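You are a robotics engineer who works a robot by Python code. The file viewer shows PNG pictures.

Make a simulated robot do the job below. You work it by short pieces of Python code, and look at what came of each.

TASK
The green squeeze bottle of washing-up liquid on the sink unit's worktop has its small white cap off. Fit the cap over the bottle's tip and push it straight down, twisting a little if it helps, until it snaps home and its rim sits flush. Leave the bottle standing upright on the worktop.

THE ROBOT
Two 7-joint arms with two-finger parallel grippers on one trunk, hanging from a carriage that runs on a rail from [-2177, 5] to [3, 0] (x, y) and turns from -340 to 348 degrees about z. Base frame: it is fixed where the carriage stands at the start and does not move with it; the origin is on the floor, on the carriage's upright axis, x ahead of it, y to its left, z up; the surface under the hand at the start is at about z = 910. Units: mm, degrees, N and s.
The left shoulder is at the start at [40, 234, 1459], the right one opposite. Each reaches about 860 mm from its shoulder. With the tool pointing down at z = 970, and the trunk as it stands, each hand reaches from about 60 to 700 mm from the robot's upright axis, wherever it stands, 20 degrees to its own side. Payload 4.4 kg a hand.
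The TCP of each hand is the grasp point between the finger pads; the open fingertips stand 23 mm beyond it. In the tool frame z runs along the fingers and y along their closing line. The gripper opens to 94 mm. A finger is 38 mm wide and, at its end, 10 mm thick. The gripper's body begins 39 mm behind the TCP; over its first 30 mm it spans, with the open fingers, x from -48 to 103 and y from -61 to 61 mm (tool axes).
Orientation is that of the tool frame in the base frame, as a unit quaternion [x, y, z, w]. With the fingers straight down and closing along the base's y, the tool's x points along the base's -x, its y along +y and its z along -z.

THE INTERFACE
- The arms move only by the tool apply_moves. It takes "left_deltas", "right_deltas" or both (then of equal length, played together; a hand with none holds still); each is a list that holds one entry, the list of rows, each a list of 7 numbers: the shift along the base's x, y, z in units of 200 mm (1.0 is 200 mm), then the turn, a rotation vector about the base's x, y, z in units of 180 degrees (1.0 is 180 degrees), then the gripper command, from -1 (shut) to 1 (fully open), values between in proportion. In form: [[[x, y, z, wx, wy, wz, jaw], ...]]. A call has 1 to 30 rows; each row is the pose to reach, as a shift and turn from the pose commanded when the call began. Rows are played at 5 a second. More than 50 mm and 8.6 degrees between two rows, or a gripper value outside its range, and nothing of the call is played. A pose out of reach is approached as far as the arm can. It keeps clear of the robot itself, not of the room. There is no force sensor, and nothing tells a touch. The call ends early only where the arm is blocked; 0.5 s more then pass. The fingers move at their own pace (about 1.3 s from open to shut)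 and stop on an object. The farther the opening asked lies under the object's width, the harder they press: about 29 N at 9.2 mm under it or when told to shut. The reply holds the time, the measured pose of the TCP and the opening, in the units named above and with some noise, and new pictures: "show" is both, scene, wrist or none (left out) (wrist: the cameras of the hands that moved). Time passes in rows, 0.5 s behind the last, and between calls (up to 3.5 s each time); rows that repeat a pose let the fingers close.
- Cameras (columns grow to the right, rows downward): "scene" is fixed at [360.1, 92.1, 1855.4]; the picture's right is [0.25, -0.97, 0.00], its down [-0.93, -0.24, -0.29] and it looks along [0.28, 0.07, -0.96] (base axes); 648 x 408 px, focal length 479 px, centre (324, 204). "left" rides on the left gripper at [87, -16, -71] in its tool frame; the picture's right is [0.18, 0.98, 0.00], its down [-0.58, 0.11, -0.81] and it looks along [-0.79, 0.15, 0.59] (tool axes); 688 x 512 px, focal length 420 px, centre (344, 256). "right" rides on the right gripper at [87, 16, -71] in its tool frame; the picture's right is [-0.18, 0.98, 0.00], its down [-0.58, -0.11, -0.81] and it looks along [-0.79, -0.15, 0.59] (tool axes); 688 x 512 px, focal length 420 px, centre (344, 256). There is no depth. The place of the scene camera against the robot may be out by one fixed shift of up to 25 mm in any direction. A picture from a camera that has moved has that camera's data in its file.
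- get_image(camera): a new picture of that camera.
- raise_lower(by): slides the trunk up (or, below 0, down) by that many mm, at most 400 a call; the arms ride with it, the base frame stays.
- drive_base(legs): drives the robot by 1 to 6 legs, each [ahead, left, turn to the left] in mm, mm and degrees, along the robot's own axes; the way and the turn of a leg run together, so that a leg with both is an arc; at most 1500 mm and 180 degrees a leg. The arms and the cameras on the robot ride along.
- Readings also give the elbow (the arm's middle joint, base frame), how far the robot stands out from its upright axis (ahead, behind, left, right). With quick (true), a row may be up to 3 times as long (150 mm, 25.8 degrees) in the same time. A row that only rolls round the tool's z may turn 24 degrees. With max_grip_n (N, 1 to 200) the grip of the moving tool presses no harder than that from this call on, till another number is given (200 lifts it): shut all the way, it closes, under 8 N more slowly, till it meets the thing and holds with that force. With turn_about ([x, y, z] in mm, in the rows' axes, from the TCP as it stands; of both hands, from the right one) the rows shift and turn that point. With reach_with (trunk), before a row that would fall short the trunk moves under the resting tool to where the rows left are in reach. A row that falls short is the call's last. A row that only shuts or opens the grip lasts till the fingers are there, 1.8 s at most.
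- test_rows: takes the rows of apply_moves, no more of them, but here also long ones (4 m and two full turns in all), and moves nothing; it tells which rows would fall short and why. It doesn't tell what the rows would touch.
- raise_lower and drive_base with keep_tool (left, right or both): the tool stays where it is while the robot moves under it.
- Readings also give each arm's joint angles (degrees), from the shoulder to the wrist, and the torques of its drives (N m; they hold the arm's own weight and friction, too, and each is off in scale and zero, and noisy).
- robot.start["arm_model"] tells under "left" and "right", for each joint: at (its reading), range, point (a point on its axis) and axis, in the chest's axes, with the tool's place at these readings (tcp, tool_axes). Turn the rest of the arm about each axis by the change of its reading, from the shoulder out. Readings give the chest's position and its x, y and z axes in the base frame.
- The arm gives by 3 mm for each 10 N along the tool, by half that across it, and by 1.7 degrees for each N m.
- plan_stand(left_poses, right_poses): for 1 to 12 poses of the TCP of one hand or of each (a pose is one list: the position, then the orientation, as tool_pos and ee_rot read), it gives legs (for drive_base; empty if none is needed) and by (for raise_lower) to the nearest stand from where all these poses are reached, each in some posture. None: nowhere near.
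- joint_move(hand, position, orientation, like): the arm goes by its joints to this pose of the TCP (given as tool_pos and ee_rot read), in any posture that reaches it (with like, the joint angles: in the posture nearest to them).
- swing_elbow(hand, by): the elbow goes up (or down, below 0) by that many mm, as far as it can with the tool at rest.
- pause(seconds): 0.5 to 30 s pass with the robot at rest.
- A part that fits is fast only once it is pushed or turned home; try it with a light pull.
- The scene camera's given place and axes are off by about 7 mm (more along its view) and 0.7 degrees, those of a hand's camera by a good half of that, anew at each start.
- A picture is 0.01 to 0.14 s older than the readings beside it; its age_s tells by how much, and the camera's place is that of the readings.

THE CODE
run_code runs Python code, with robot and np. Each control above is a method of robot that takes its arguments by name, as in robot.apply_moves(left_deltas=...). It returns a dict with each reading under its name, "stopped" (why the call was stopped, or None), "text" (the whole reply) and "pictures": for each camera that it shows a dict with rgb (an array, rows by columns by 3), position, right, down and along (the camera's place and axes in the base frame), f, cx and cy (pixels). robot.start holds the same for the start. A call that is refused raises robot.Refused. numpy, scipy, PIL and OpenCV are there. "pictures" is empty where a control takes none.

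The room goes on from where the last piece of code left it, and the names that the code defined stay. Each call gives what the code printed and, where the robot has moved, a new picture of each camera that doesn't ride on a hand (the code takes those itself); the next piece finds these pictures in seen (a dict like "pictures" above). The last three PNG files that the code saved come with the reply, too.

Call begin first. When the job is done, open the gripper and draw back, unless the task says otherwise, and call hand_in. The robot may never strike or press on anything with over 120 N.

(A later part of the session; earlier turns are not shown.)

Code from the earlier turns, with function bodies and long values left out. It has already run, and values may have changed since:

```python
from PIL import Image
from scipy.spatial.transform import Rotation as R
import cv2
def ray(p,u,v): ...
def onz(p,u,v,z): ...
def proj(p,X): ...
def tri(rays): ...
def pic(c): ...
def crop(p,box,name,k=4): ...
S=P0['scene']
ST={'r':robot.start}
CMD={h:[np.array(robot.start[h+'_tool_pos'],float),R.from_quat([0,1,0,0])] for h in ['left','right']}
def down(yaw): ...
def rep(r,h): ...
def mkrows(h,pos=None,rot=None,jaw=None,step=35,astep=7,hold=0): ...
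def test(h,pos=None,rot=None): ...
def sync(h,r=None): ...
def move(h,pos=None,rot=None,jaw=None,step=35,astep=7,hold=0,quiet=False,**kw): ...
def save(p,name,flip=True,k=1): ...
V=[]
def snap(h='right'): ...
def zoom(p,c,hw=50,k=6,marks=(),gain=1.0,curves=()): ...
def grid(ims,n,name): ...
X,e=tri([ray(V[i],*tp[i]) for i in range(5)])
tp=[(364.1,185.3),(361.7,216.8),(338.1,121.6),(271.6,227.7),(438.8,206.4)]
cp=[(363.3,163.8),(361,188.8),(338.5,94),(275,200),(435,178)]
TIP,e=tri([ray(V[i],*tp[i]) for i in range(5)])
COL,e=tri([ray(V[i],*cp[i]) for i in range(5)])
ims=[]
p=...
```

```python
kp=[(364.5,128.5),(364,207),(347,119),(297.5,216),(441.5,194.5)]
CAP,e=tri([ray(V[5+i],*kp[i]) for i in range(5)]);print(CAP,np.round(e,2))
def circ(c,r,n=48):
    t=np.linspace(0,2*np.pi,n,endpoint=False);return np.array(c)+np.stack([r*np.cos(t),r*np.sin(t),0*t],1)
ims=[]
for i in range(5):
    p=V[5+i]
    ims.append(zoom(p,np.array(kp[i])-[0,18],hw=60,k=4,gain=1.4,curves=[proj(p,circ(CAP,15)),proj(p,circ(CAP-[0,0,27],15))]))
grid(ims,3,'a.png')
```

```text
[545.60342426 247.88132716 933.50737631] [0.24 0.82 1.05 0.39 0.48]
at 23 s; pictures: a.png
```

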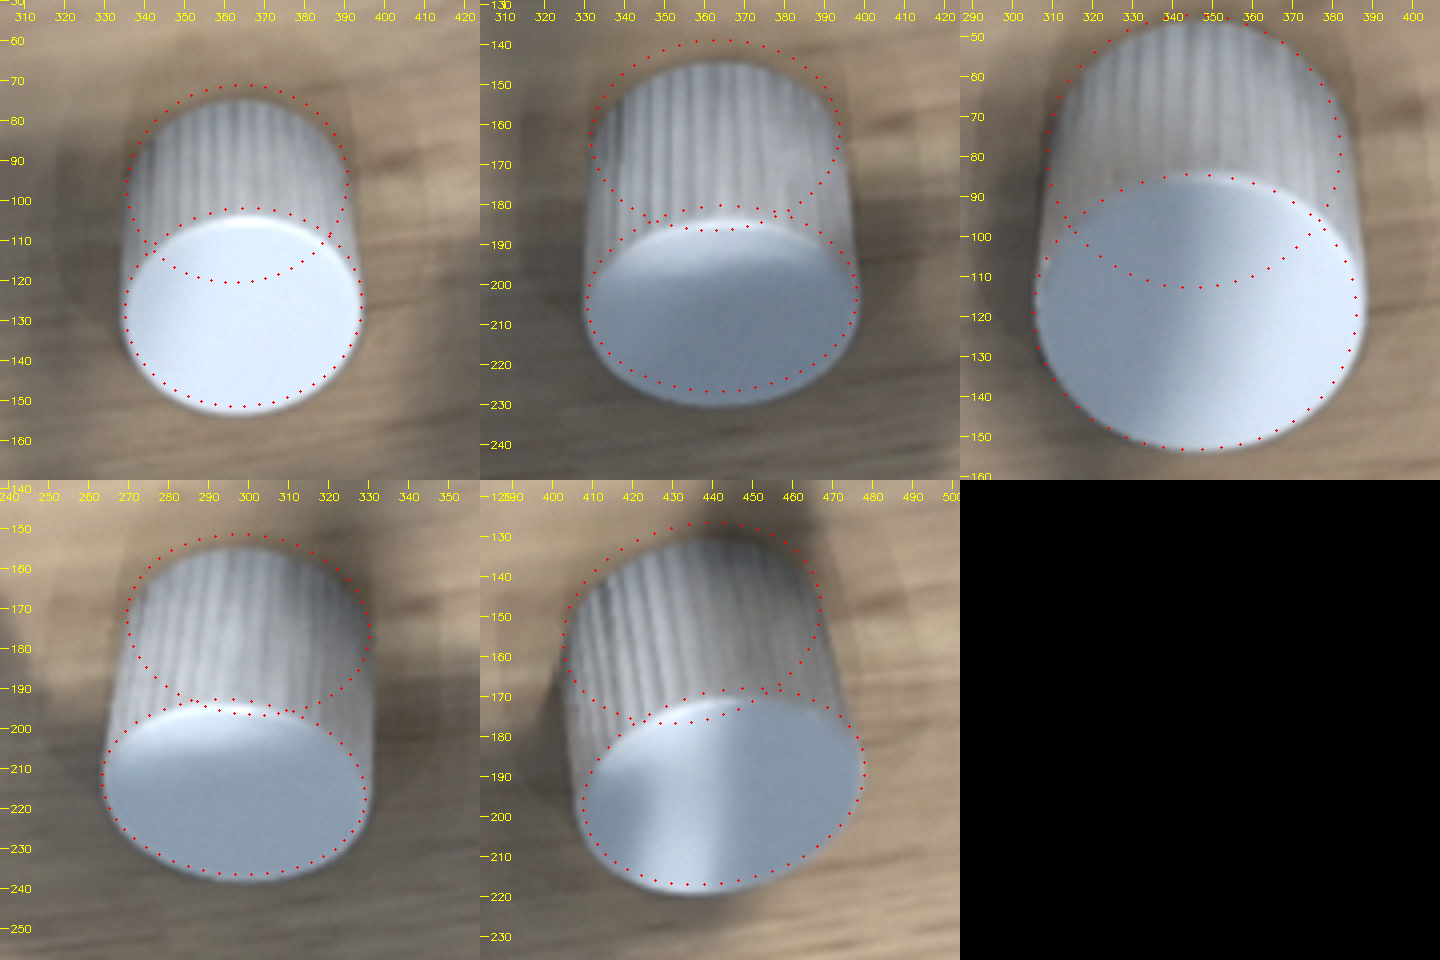

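```python
def toolcam(p):
    Rt=R.from_quat(p['q']);return dict(position=Rt.inv().apply(p['position']-p['tcp']),right=Rt.inv().apply(p['right']),down=Rt.inv().apply(p['down']),along=Rt.inv().apply(p['along']),f=p['f'],cx=p['cx'],cy=p['cy'])
tc=[toolcam(p) for p in V]
TC={k:np.mean([t[k] for t in tc],0) for k in tc[0]};print(TC)
pts=np.array([[x,y,z] for y in(-47,47) for x in(19,-19) for z in (23,0,-20)])
uv=proj(TC,pts);print(np.c_[pts,np.round(uv,1)])
a=np.array(Image.fromarray(V[6]['rgb']).resize((1376,1024),Image.BICUBIC))
for u,v in uv: cv2.drawMarker(a,(int(u*2),int(v*2)),(255,0,0),cv2.MARKER_CROSS,12,1)
Image.fromarray(a).save('a.png')
def tilt(yaw,t): return R.from_euler('z',yaw,degrees=True)*R.from_euler('y',-t,degrees=True)*R.from_quat([0,1,0,0])
print(tilt(-46,30).apply([-0.79,0.15,0.59]))
for pos in [[560,230,1110],[520,260,1120],[500,300,1120]]:
    test('left',pos,tilt(-46,32))
```

```text
{'position': array([ 85.7757821 ,  15.47974198, -70.2146061 ]), 'right': array([-1.83336914e-01,  9.83030182e-01,  3.04019763e-04]), 'down': array([-0.58228938, -0.10833714, -0.80573565]), 'along': array([-0.79205348, -0.14792197,  0.59224632]), 'f': np.float64(419.6), 'cx': np.float64(344.0), 'cy': np.float64(256.0)}
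[[ 19.  -47.   23.  168.2 150.7]
 [ 19.  -47.    0.  145.1 211.8]
 [ 19.  -47.  -20.  119.5 279.7]
 [-19.  -47.   23.  224.  235.1]
 [-19.  -47.    0.  211.7 291.1]
 [-19.  -47.  -20.  198.8 350. ]
 [ 19.   47.   23.  519.5  95.2]
 [ 19.   47.    0.  546.1 157.4]
 [ 19.   47.  -20.  576.7 229.1]
 [-19.   47.   23.  501.8 201. ]
 [-19.   47.    0.  519.7 259.6]
 [-19.   47.  -20.  539.  322.5]]
[ 0.78808271 -0.60015005 -0.11595499]
left hand would fall short: row 14, 15, 16, 17 (row 14: the arm would meet the other arm; short by 29.0 mm and 4.0 degrees; the last pose is in reach with the trunk moved by -150.0 mm; with reach_with the robot looks for a place from which the rows are in reach)
left hand would fall short: row 14, 15 (row 14: the arm would meet the other arm; short by 36.0 mm and 6.0 degrees; the last pose is in reach with the trunk moved by -150.0 mm; with reach_with the robot looks for a place from which the rows are in reach)
left hand would fall short: row 14 (row 14: the arm would meet the other arm; short by 18.0 mm and 3.0 degrees; the last pose is in reach with the trunk moved by 50.0 mm; with reach_with the robot looks for a place from which the rows are in reach)
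at 23 s; pictures: scene, a.png
```

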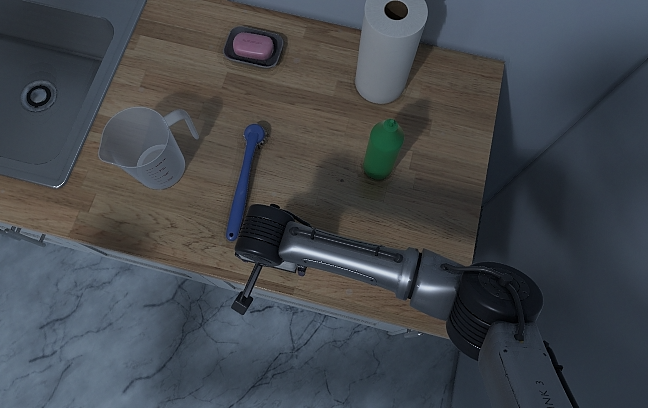

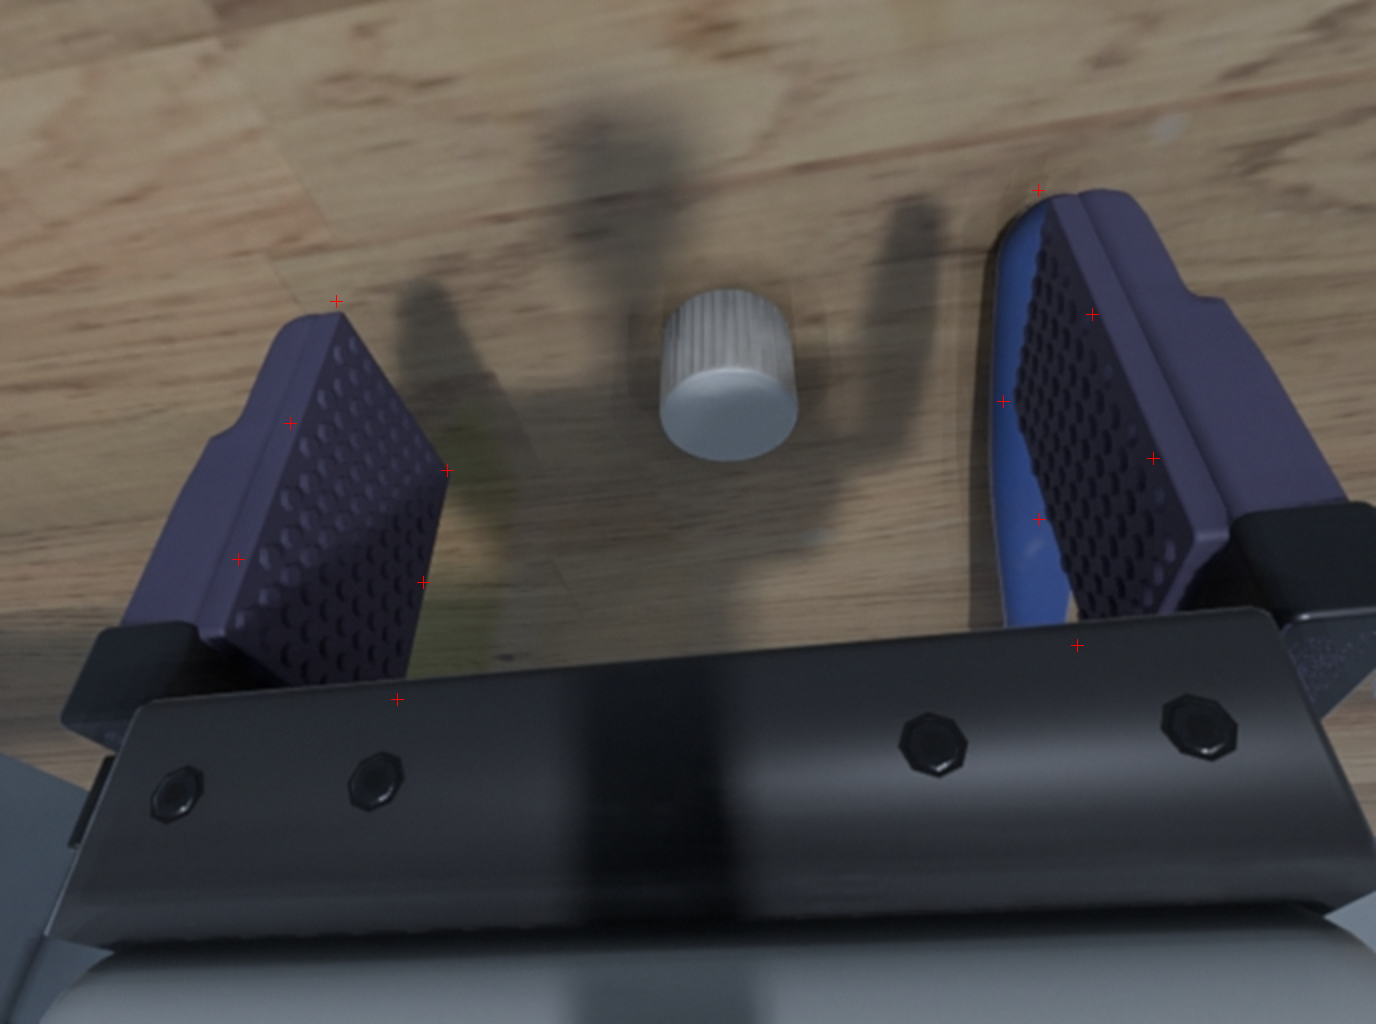

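```python
r=move('right',[520,200,1120])
test('right',[655,75,1115],tilt(0,33))
r=move('right',[620,90,1120],tilt(0,33))
r=move('right',[655,73,1108],hold=3)
p=snap();save(p,'a.png',k=1.5)
Image.fromarray(zoom(p,proj(p,COL),hw=80,k=6,gain=1.4)).save('b.png')
```

```text
right pos [ 518.9  199.2 1121.7] cmd [ 520.  200. 1120.] roterr [0.11 0.   0.23] open 93.8 elbow [495.6, -126.1, 1256.4] J [49.2, 32.9, -59.1, 95.3, 57.1, -97.6, 90.4] stopped None out [580.0, 94.0, 643.0, 498.0] t 24.0
every row is in reach
right pos [ 617.3   88.8 1121.1] cmd [ 620.   90. 1120.] roterr [0.08 0.01 0.14] open 93.8 elbow [508.7, -235.7, 1286.8] J [45.9, 50.3, -64.9, 106.5, 28.4, -88.0, 91.9] stopped None out [589.0, 94.0, 643.0, 584.0] t 25.4
right pos [ 653.3   72.4 1110. ] cmd [ 655.   73. 1108.] roterr [-0.03  0.01  0.11] open 93.8 elbow [503.8, -245.3, 1291.6] J [45.3, 52.0, -63.9, 101.0, 29.3, -82.1, 88.0] stopped None out [605.0, 94.0, 643.0, 593.0] t 26.5
view 10 [ 543.7   87.2 1121.1] [ 0.9869 -0.1483 -0.0641]
at 27 s; pictures: scene, a.png, b.png
```

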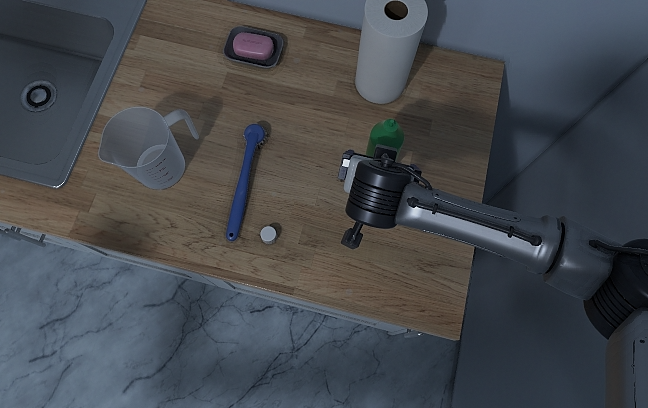

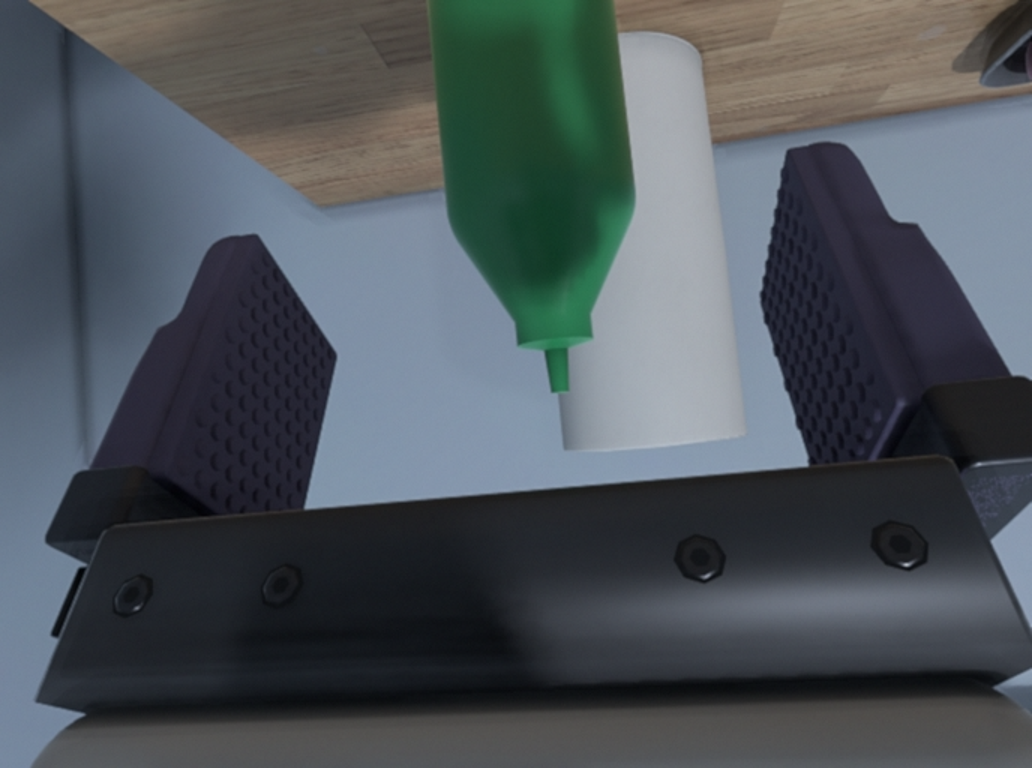

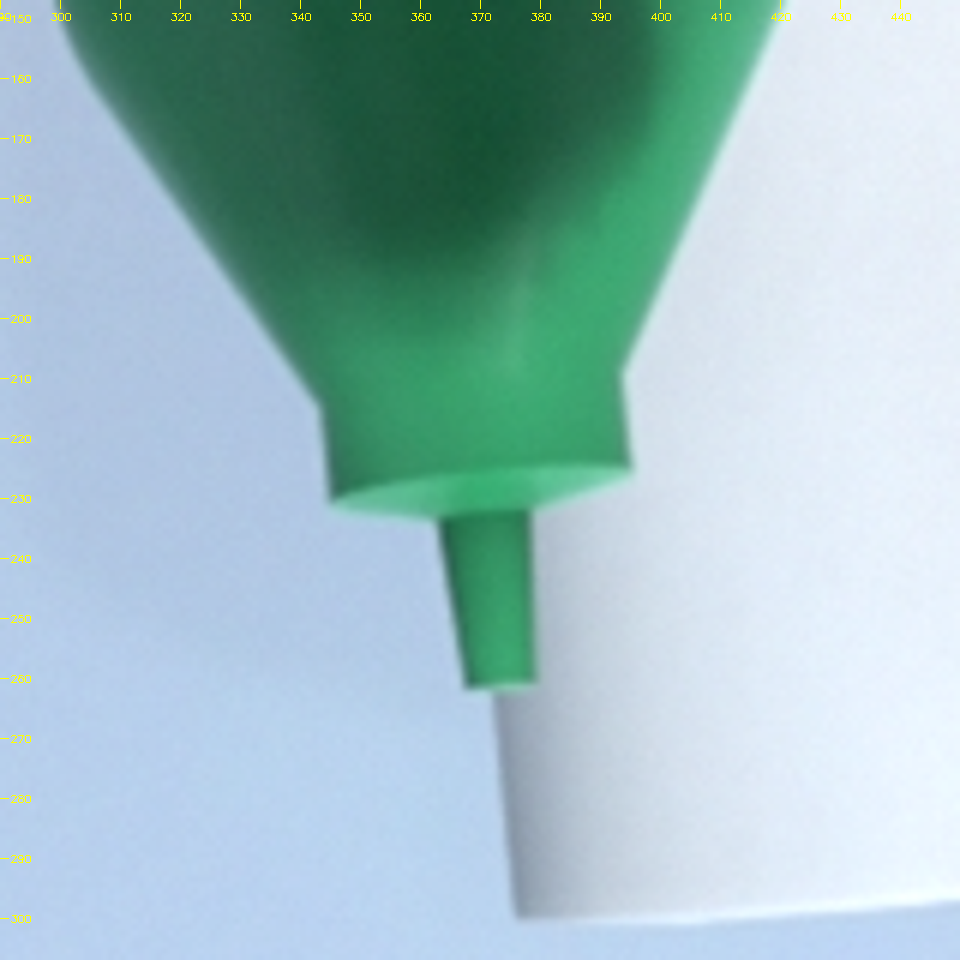

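```python
idx=[0,1,2,3,4,10]
TIP,e=tri([ray(V[i],*t) for i,t in zip(idx,tp+[(373.5,261.2)])]);print(TIP,np.round(e,2))
COL,e=tri([ray(V[i],*t) for i,t in zip(idx,cp+[(370.2,228.3)])]);print(COL,np.round(e,2))
o,d=ray(V[10],368.5,211.8);print('neck base',o+d*(COL[0]-o[0])/d[0])
def snapavg(h='right',n=8):
    ps=[pic(h) for _ in range(n)]
    p=dict(ps[0])
    for k in ['position','right','down','along']: p[k]=np.mean([q[k] for q in ps],0)
    p['rgb']=np.mean([q['rgb'] for q in ps],0).round().astype(np.uint8)
    p['cmd']=(CMD[h][0].copy(),CMD[h][1])
    if h=='right':
        Mc=np.stack([p['right'],p['down'],p['along']],1);Mt=np.stack([TC['right'],TC['down'],TC['along']],1)
        Rt=R.from_matrix(Mc@Mt.T);p['q']=Rt.as_quat();p['tcp']=p['position']-Rt.apply(TC['position'])
        print('view',len(V),'tcp',np.round(p['tcp'],2),'cmd',CMD[h][0],'sd',np.round(np.std([q['position'] for q in ps],0),2),'rot',np.round((Rt*down(0).inv()).as_rotvec(degrees=True),2))
    else: print('view',len(V),p['position'])
    V.append(p);return p
r=move('right',[590,130,1130],down(0))
r=move('right',[546,248,1050],jaw=0.25)
r=move('right',[547,248.4,975],hold=3)
p=snapavg();save(p,'a.png',k=1.5)
```

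```text
[ 745.164755     71.0085185  1111.93955079] [0.86 0.55 0.8  1.18 1.08 0.13]
[ 744.49169539   71.21281746 1096.0460333 ] [0.77 0.57 0.87 1.26 0.76 0.17]
neck base [ 744.49169539   71.07393538 1088.08119128]
right pos [ 588.7  129.6 1130.9] cmd [ 590.  130. 1130.] roterr [0.   0.   0.11] open 93.8 elbow [511.2, -188.2, 1287.8] J [49.8, 43.6, -57.7, 94.1, 62.3, -93.7, 81.2] stopped None out [589.0, 94.0, 643.0, 557.0] t 28.0
right pos [ 545.8  247.7 1051.5] cmd [ 546.  248. 1050.] roterr [-0.11  0.    0.11] open 59.0 elbow [481.0, -71.0, 1246.0] J [50.9, 24.2, -63.9, 74.6, 54.2, -87.2, 82.8] stopped None out [632.0, 94.0, 643.0, 446.0] t 29.5
right pos [546.8 248.  976.2] cmd [547.  248.4 975. ] roterr [0.   0.   0.11] open 59.0 elbow [456.4, -54.9, 1225.5] J [47.9, 19.9, -66.3, 62.3, 52.1, -77.6, 78.0] stopped None out [633.0, 94.0, 643.0, 418.0] t 30.7
view 11 tcp [546.79 248.96 976.37] cmd [547.  248.4 975. ] sd [0. 0. 0.] rot [ 0.16 -0.09  0.03]
at 31 s; pictures: scene, a.png
```

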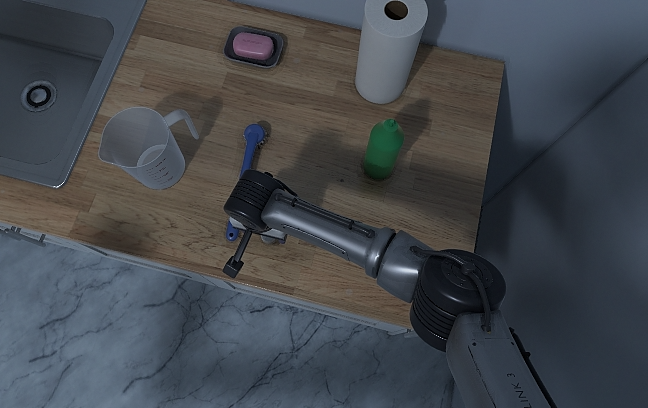

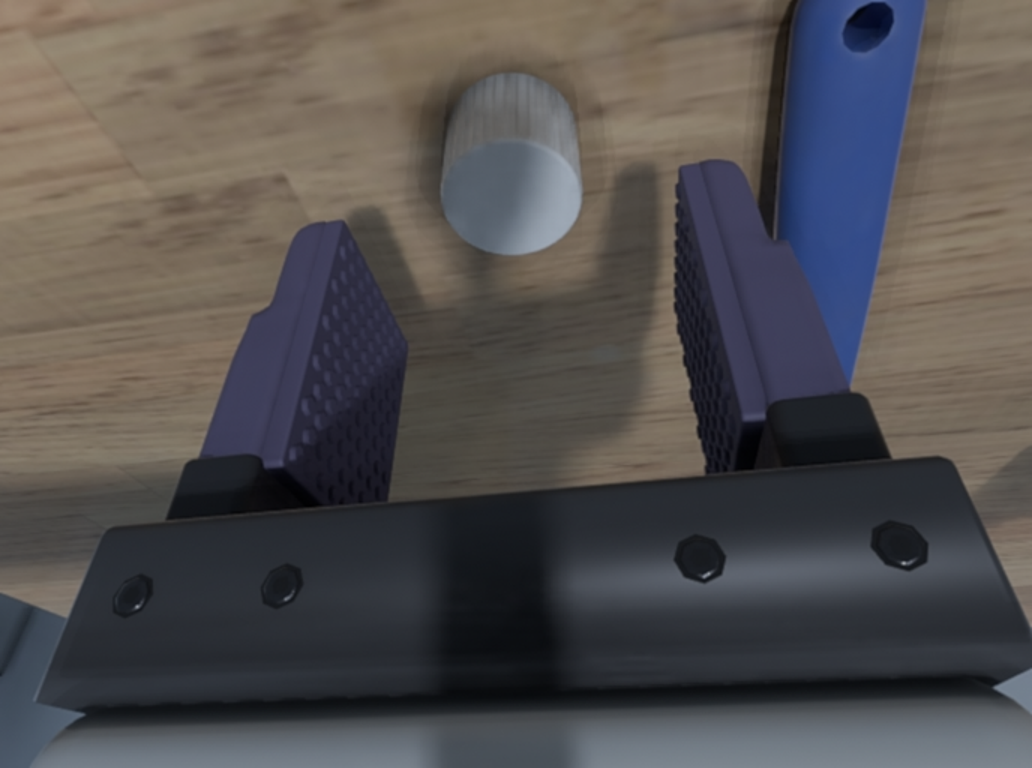

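```python
def snapavg(h='right',n=4):
    ps=[];T=[];Q=[]
    for i in range(n):
        r=robot.pause(seconds=0.5);ST['r']=r;T.append(r[h+'_tool_pos']);Q.append(r[h+'_ee_rot']);ps.append(pic(h))
    p=dict(ps[-1])
    for k in ['position','right','down','along']: p[k]=np.mean([q[k] for q in ps],0)
    p['rgb']=np.mean([q['rgb'] for q in ps],0).round().astype(np.uint8)
    p['cmd']=(CMD[h][0].copy(),CMD[h][1]);p['tcp']=np.mean(T,0);p['q']=R.from_quat(Q).mean().as_quat()
    print('view',len(V),'tcp',np.round(p['tcp'],2),'cmd',CMD[h][0],'sd',np.round(np.std(T,0),2),'rot',np.round((R.from_quat(p['q'])*down(0).inv()).as_rotvec(degrees=True),2),'open',r[h+'_opening'])
    V.append(p);return p
r=move('right',[546,247.5,939],step=12,hold=2)
p=snapavg()
C0=np.array([545.6,247.9,934.5])
Image.fromarray(zoom(p,(360,200),hw=160,k=3,gain=1.4,curves=[proj(p,circ(C0,15.35)),proj(p,circ(C0-[0,0,25],15.35))])).save('a.png')
```

```text
right pos [544.1 248.5 940.3] cmd [546.  247.5 939. ] roterr [0.   0.   0.11] open 59.0 elbow [443.7, -40.9, 1215.2] J [46.2, 17.0, -66.4, 55.4, 51.0, -72.9, 75.2] stopped None out [630.0, 94.0, 643.0, 400.0] t 32.0
view 12 tcp [544.18 248.6  940.48] cmd [546.  247.5 939. ] sd [0.04 0.   0.04] rot [0.   0.   0.11] open 59.0
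at 34 s; pictures: scene, a.png
```

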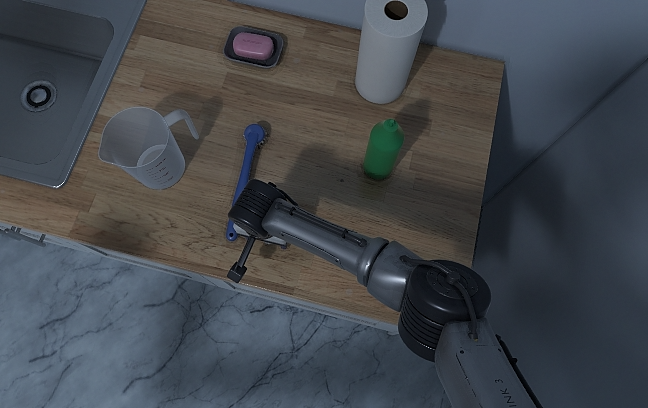

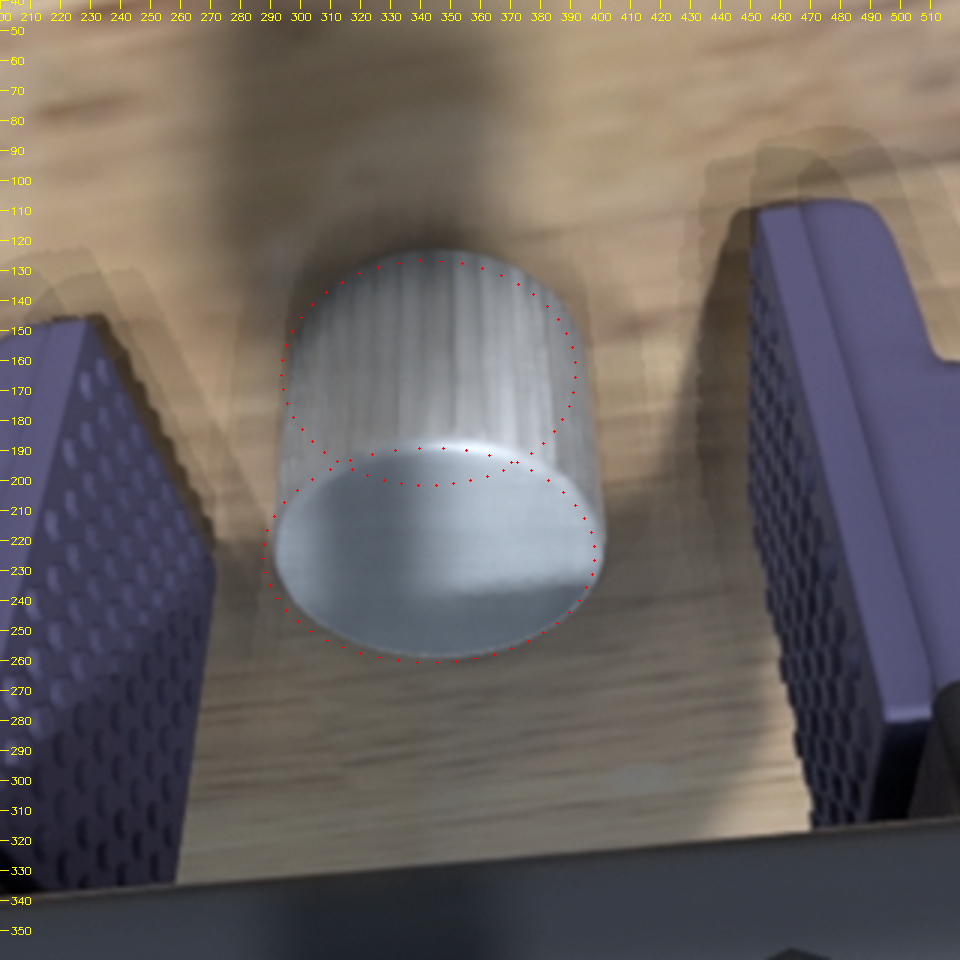

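```python
r=move('right',jaw=-0.25,hold=2)
r=move('right',jaw=-1,hold=3)
p1=snapavg(n=1)
r=move('right',[546,247.5,1000],step=15,hold=1)
p2=snapavg(n=2)
grid([zoom(p,(350,200),hw=110,k=3,gain=1.4) for p in (p1,p2)],2,'a.png')
```

```text
right pos [544.2 248.6 940.5] cmd [546.  247.5 939. ] roterr [0.   0.   0.11] open 35.0 elbow [443.7, -40.9, 1215.2] J [46.2, 17.1, -66.4, 55.4, 51.0, -72.9, 75.3] stopped None out [630.0, 94.0, 643.0, 400.0] t 35.5
right pos [544.1 248.6 940.4] cmd [546.  247.5 939. ] roterr [0.   0.   0.11] open 29.5 elbow [443.7, -40.9, 1215.2] J [46.2, 17.1, -66.4, 55.4, 51.0, -72.9, 75.3] stopped None out [630.0, 94.0, 643.0, 400.0] t 36.9
view 13 tcp [544.1 248.6 940.4] cmd [546.  247.5 939. ] sd [0. 0. 0.] rot [0.   0.   0.11] open 29.5
right pos [ 544.2  246.3 1000.2] cmd [ 546.   247.5 1000. ] roterr [0.   0.   0.11] open 29.5 elbow [462.8, -63.4, 1230.9] J [48.0, 21.6, -64.5, 67.6, 51.8, -81.3, 79.8] stopped None out [630.0, 94.0, 643.0, 430.0] t 38.7
view 14 tcp [ 544.05  247.45 1000.9 ] cmd [ 546.   247.5 1000. ] sd [0.05 0.05 0.  ] rot [0.   0.   0.11] open 29.5
at 40 s; pictures: scene, a.png
```

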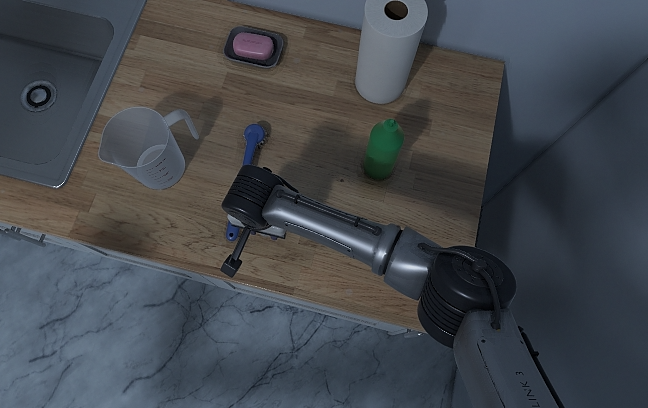

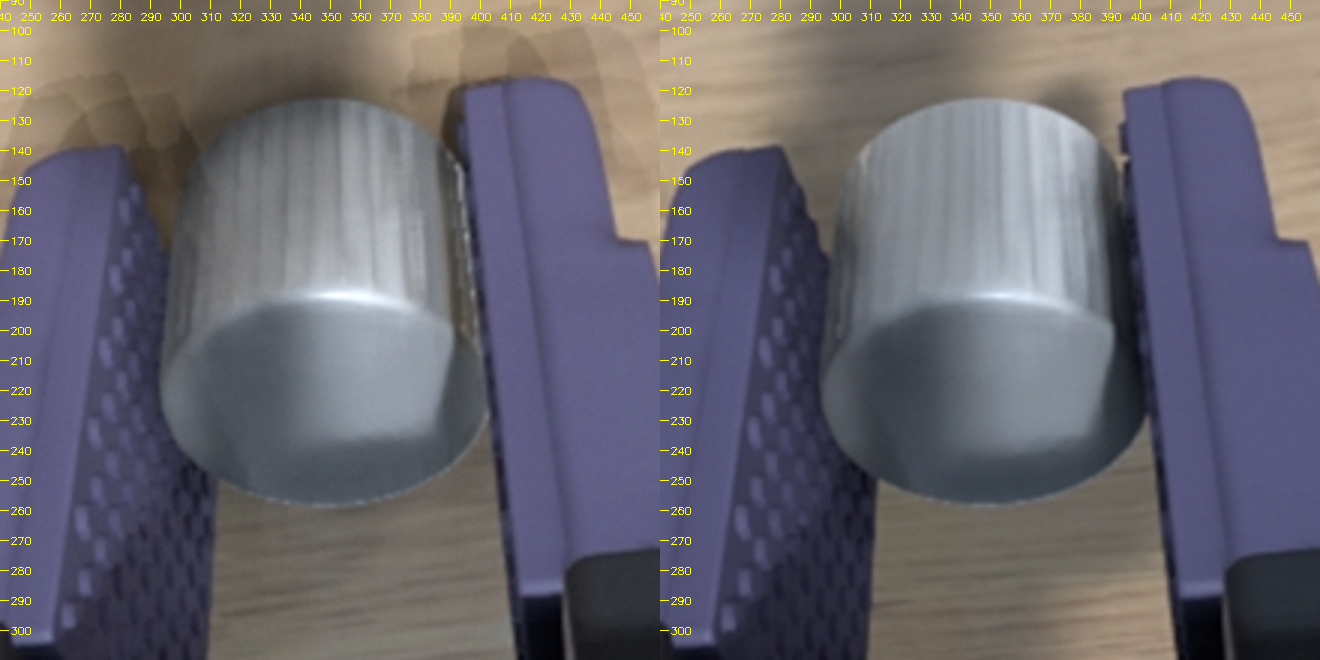

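```python
from scipy.optimize import least_squares
def fixcam(p):
    Rt=R.from_quat(p['q']);q=dict(p)
    q['position']=p['tcp']+Rt.apply(TC['position'])
    for k in ['right','down','along']: q[k]=Rt.apply(TC[k])
    return q
print(tri([ray(fixcam(V[i]),*t) for i,t in zip(idx,tp+[(373.5,261.2)])]))
print(tri([ray(fixcam(V[i]),*t) for i,t in zip(idx,cp+[(370.2,228.3)])]))
def ext(p,c,r):
    uv=proj(p,circ(c,r,360));return np.array([uv[:,0].min(),uv[:,0].max(),uv[:,1].min(),uv[:,1].max()])
# cap top ellipse extents (l,r,t,b), near rim v
obs={5:([334.3,395.0,103.5,154],74.7),6:([329.8,399,183.5,230.7],144.3),7:([305.6,389,84,154],45.5),8:([263.6,331.3,193.5,238.5],154.5),9:([406.3,478.5,171.8,219.6],130.5),12:([291.5,401.8,187.5,259.2],123)}
for fx in (lambda p:p,fixcam):
    def res(x):
        o=[]
        for i,(e,v) in obs.items():
            p=fx(V[i]);o+=list(ext(p,x[:3],x[3])-e)+[ext(p,x[:3]-[0,0,x[4]],x[3])[2]-v]
        return np.array(o)
    s=least_squares(res,[545,248,934,15,25]);print(np.round(s.x,2),np.sqrt(np.mean(s.fun**2)))
for rr in (15,15.3,15.6):
    def res(x): return np.r_[ext(TC,x[:3],rr)-[293.7,402.3,187.5,258.3],ext(TC,x[:3]+[0,0,x[3]],rr)[2]-122.5]
    s=least_squares(res,[0,0,6,25]);print(rr,np.round(s.x,2),np.round(s.fun,2))
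```

```text
(array([ 744.89400791,   71.2699744 , 1112.69811421]), [np.float64(1.0491116305981258), np.float64(0.6192954543200689), np.float64(0.3847933572756477), np.float64(0.39989081366823787), np.float64(0.5675311118960104), np.float64(0.6057238112476497)])
(array([ 744.27866699,   71.47562915, 1096.79764734]), [np.float64(1.0751425685964715), np.float64(0.6482364947155446), np.float64(0.38052791780585815), np.float64(0.46736446073768817), np.float64(0.2864127889889498), np.float64(0.5021975449722301)])
[546.37 248.2  933.7   15.43  25.75] 1.4957436430062243
[543.83 248.39 936.73  14.97  25.25] 1.5583555485392577
15 [-1.99  0.21  5.41 26.21] [ 0.01 -0.01 -0.01  0.01 -0.  ]
15.3 [-3.74 -0.1   6.92 26.74] [ 0.01 -0.01 -0.01  0.01 -0.  ]
15.6 [-5.5  -0.4   8.43 27.26] [ 0.01 -0.01 -0.01  0.01  0.  ]
at 40 s; pictures: none, as the robot has not moved
```

```python
r=move('right',[560,230,1175])
r=move('right',[744,71.5,1178],step=30)
r=move('right',[744,71.5,1156],step=10,hold=1)
p=snapavg(n=2)
BX=np.array([744.5,71.3])
q=fixcam(p)
Image.fromarray(zoom(p,(340,150),hw=130,k=4,gain=1.3,curves=[proj(q,circ([*BX,1096.4],12.2)),proj(q,circ([*BX,1112.4],2.9,12))])).save('a.png')
for pos,yw in [([560,250,1110],-46),([530,290,1115],-48),([520,340,1115],-52)]:
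    test('left',pos,tilt(yw,32))
```

```text
right pos [ 558.8  230.2 1177.1] cmd [ 560.  230. 1175.] roterr [0.11 0.   0.  ] open 29.5 elbow [510.2, -90.2, 1293.6] J [58.2, 30.1, -59.5, 87.0, 61.8, -100.2, 86.7] stopped None out [631.0, 94.0, 643.0, 482.0] t 41.4
right pos [ 744.    70.8 1178.3] cmd [ 744.    71.5 1178. ] roterr [0.11 0.   0.11] open 29.5 elbow [532.8, -181.8, 1333.0] J [60.1, 45.0, -54.8, 67.6, 66.1, -93.4, 55.2] stopped None out [667.0, 94.0, 643.0, 561.0] t 43.6
right pos [ 743.4   72.4 1155.1] cmd [ 744.    71.5 1156. ] roterr [0.   0.   0.11] open 29.5 elbow [530.3, -176.3, 1324.8] J [58.5, 44.1, -55.0, 66.0, 65.2, -91.1, 54.5] stopped None out [668.0, 94.0, 643.0, 556.0] t 44.5
view 15 tcp [ 743.6    72.25 1155.55] cmd [ 744.    71.5 1156. ] sd [0.   0.05 0.05] rot [0.   0.   0.11] open 29.5
every row is in reach
every row is in reach
every row is in reach
at 46 s; pictures: scene, a.png
```

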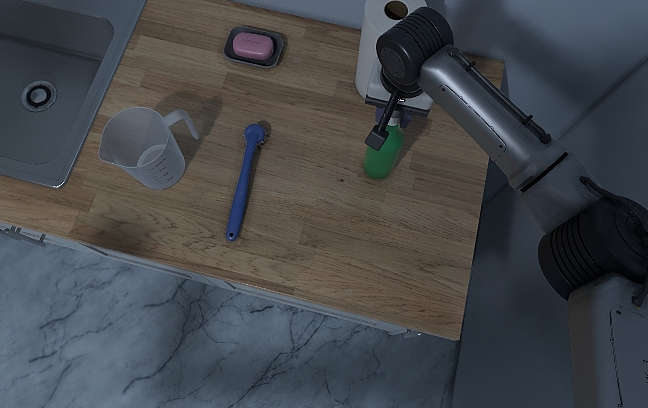

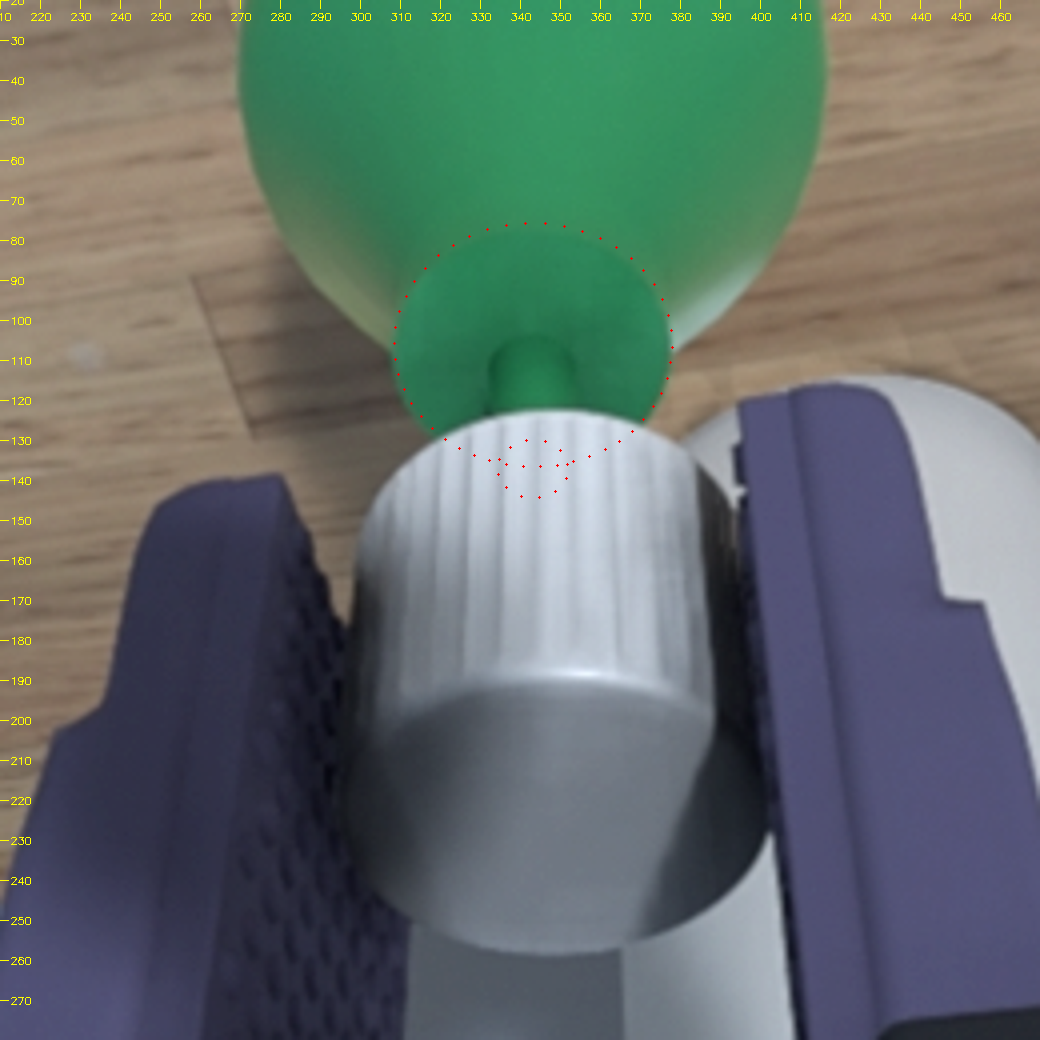

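```python
r=move('left',[400,370,1220],tilt(-20,20))
r=move('left',[570,255,1105],tilt(-54,36),hold=2)
p=snapavg('left',n=2);save(p,'a.png',k=1.5)
Image.fromarray(zoom(p,proj(p,[*BX,1110]),hw=60,k=8,gain=1.4)).save('b.png')
print(ST['r']['right_tool_pos'])
```

```text
left pos [ 399.1  369.5 1221. ] cmd [ 400.  370. 1220.] roterr [ 0.37 -0.06 -0.05] open 94.1 elbow [49.1, 503.2, 1303.4] J [62.5, 23.1, -66.4, 97.9, 63.4, -84.5, 6.3] stopped None out [668.0, 94.0, 431.0, 556.0] t 48.0
left pos [ 567.1  256.  1103.4] cmd [ 570.  255. 1105.] roterr [-0.13 -0.03  0.04] open 94.1 elbow [189.4, 335.1, 1287.2] J [59.7, -10.7, -64.0, 38.8, 77.7, -62.6, -58.2] stopped None out [668.0, 94.0, 301.0, 557.0] t 50.2
view 16 tcp [ 566.9   256.25 1103.4 ] cmd [ 570.  255. 1105.] sd [0.   0.05 0.  ] rot [-17.04 -33.35 -52.09] open 94.1
[743.8, 72.6, 1156.7]
at 51 s; pictures: scene, a.png, b.png
```

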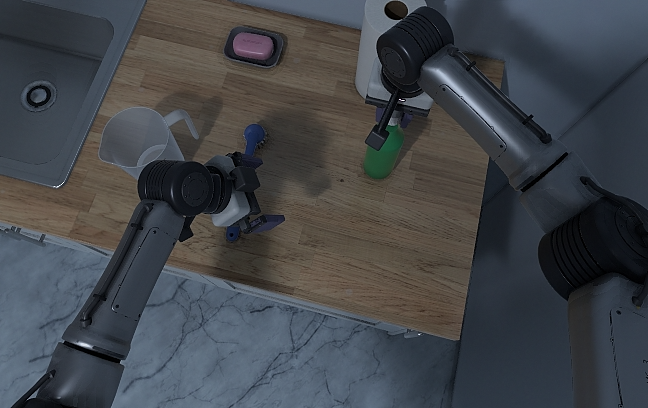

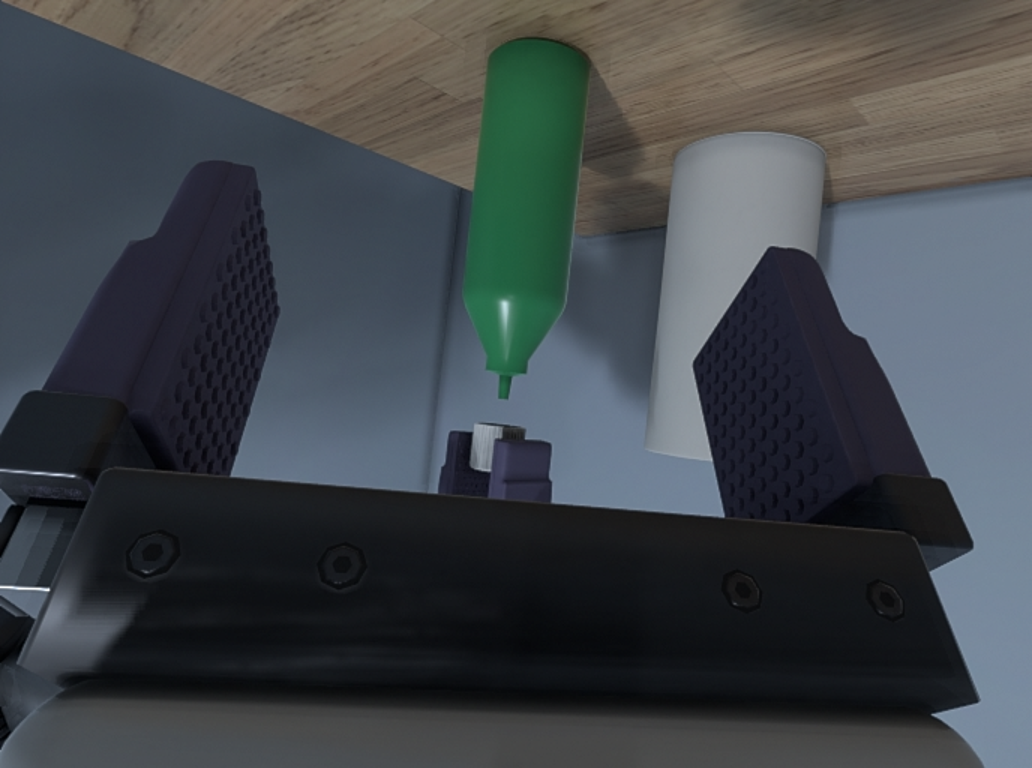

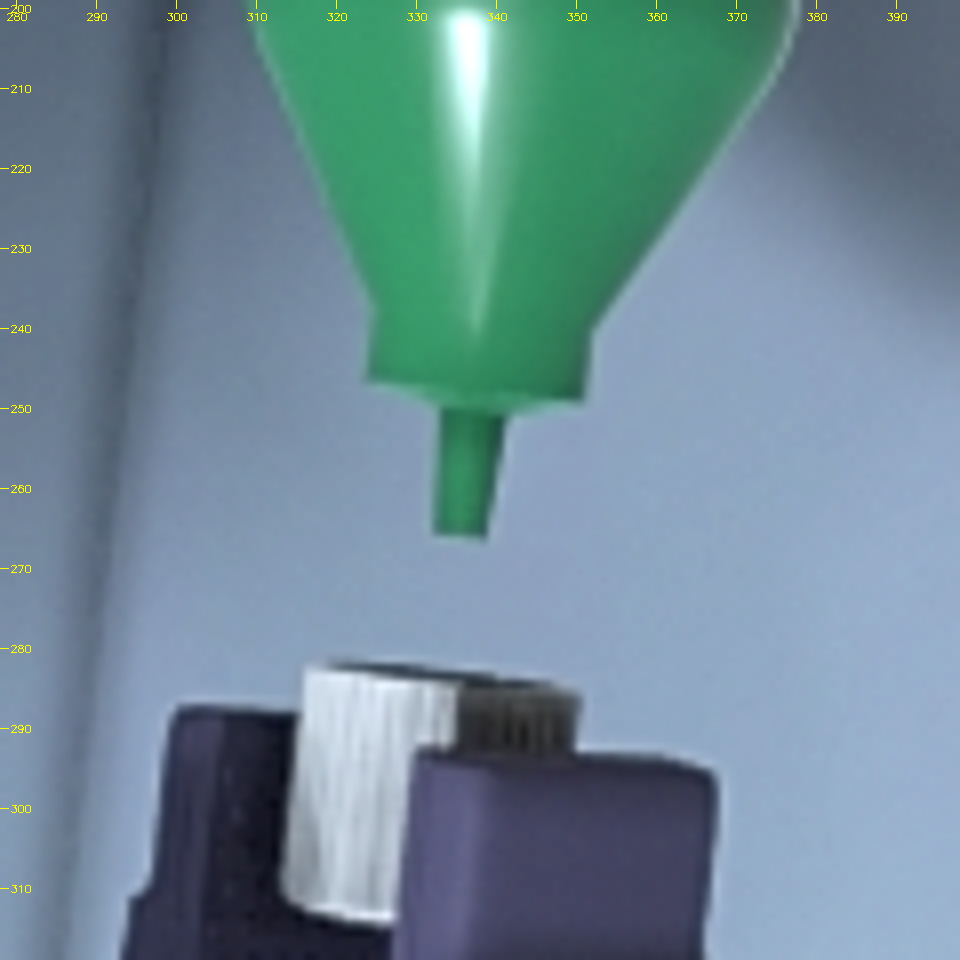

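```python
t=test('left',[600,215,1045],tilt(-55,54))
if 'every' in t:
    r=move('left',[600,215,1045],tilt(-55,54),step=20,hold=2)
    p=snapavg('left',n=2);save(p,'a.png',k=1.5)
    Image.fromarray(zoom(p,proj(p,[*BX,1115]),hw=50,k=9,gain=1.8)).save('b.png')
    print(ST['r']['right_tool_pos'])
```

```text
left hand would fall short: row 2, 3 (row 2: joint 2 at its end (1 is at the shoulder); short by 11.0 mm and 3.0 degrees; the last pose is in reach with the trunk moved by -100.0 mm; with reach_with the robot looks for a place from which the rows are in reach)
at 51 s; pictures: scene
```

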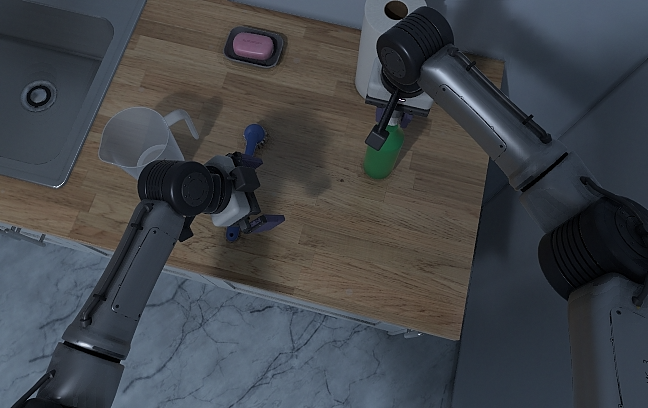

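```python
for pos,yw,tl in [([580,225,1045],-52,54),([570,230,1040],-52,54),([555,235,1035],-50,54),([545,245,1030],-50,54)]:
    t=test('left',pos,tilt(yw,tl))
    if 'every' in t:
        r=move('left',pos,tilt(yw,tl),step=20,hold=2)
        p=snapavg('left',n=2);save(p,'a.png',k=1.5)
        Image.fromarray(zoom(p,proj(p,[*BX,1115]),hw=50,k=9,gain=1.8)).save('b.png')
        print(ST['r']['right_tool_pos']);break
```

```text
left hand would fall short: row 3 (row 3: joint 2 at its end (1 is at the shoulder); short by 7.0 mm and 2.0 degrees; the last pose is in reach with the trunk moved by -150.0 mm; with reach_with the robot looks for a place from which the rows are in reach)
every row is in reach
left pos [ 569.7  230.3 1038.6] cmd [ 570.  230. 1040.] roterr [0.14 0.12 0.13] open 94.1 elbow [190.3, 290.7, 1263.1] J [52.8, -17.5, -50.5, 20.3, 90.0, -53.2, -86.7] stopped None out [668.0, 94.0, 306.0, 557.0] t 52.6
view 17 tcp [ 569.9   230.4  1038.95] cmd [ 570.  230. 1040.] sd [0.   0.   0.05] rot [-24.31 -49.98 -47.89] open 94.1
[743.8, 72.6, 1156.7]
at 54 s; pictures: scene, a.png, b.png
```

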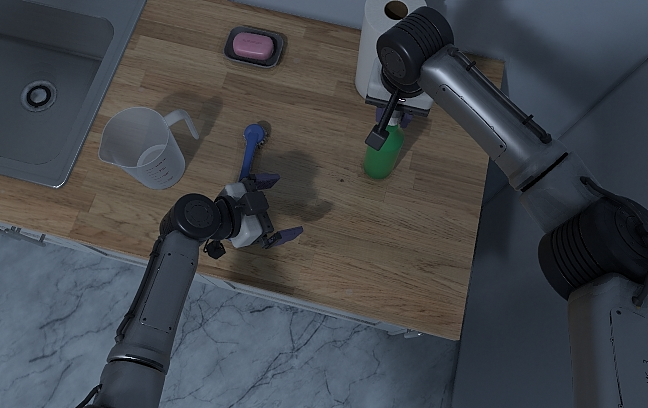

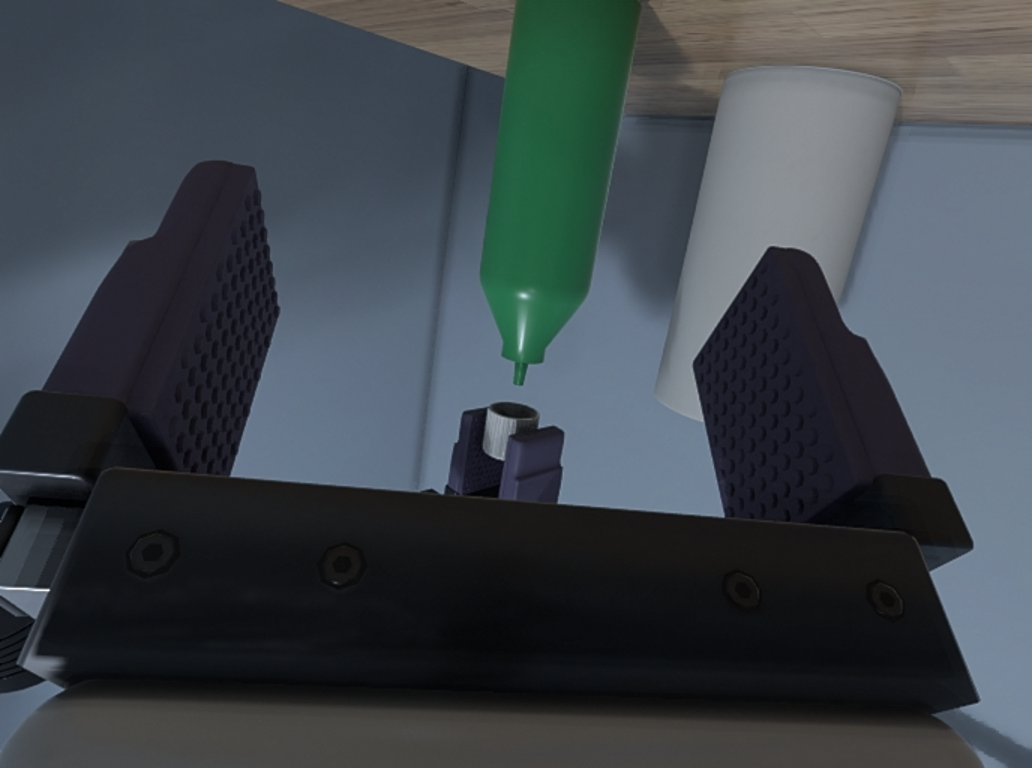

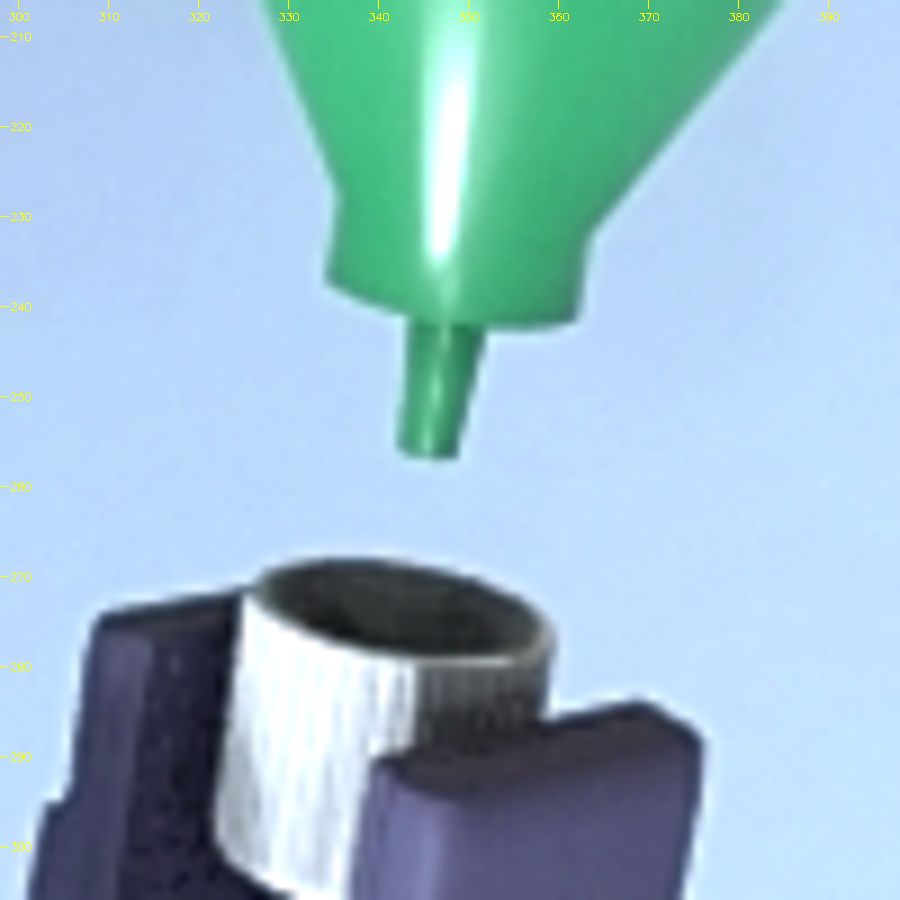

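```python
for pos in [[590,215,1097],[580,225,1097],[570,240,1097]]:
    t=test('left',pos,tilt(-52,38))
    if 'every' in t:
        r=move('left',pos,tilt(-52,38),step=20,hold=1);break
r=move('right',[744,70.5,1130],step=6,hold=2)
def both(name='a.png'):
    pr=snapavg('right',n=1);pl=snapavg('left',n=2)
    q=fixcam(pr)
    grid([zoom(pr,(345,175),hw=90,k=4,gain=1.3),zoom(pl,proj(pl,[*BX,1100]),hw=40,k=9,gain=1.4)],2,name)
    print(ST['r']['right_tool_pos'],ST['r']['right_joint torques'])
    return pr,pl
pr,pl=both()
```

```text
every row is in reach
left pos [ 589.   213.8 1096.8] cmd [ 590.  215. 1097.] roterr [ 0.25 -0.12  0.2 ] open 94.1 elbow [207.4, 290.2, 1296.0] J [59.9, -18.6, -61.7, 28.4, 76.6, -58.1, -60.3] stopped None out [668.0, 94.0, 307.0, 556.0] t 54.9
right pos [ 742.4   70.2 1130.4] cmd [ 744.    70.5 1130. ] roterr [0.   0.   0.11] open 29.5 elbow [528.3, -174.1, 1313.3] J [56.7, 43.2, -55.2, 63.9, 64.4, -88.5, 53.5] stopped None out [667.0, 94.0, 307.0, 552.0] t 56.4
view 18 tcp [ 742.4   70.1 1130.3] cmd [ 744.    70.5 1130. ] sd [0. 0. 0.] rot [0.   0.   0.11] open 29.5
view 19 tcp [ 589.2   213.8  1096.65] cmd [ 590.  215. 1097.] sd [0.   0.   0.05] rot [-16.89 -35.46 -49.81] open 94.1
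[742.4, 70.1, 1130.3] [17.95, 7.96, 8.08, 2.6, 0.28, -0.09, -0.01]
at 58 s; pictures: scene, a.png
```

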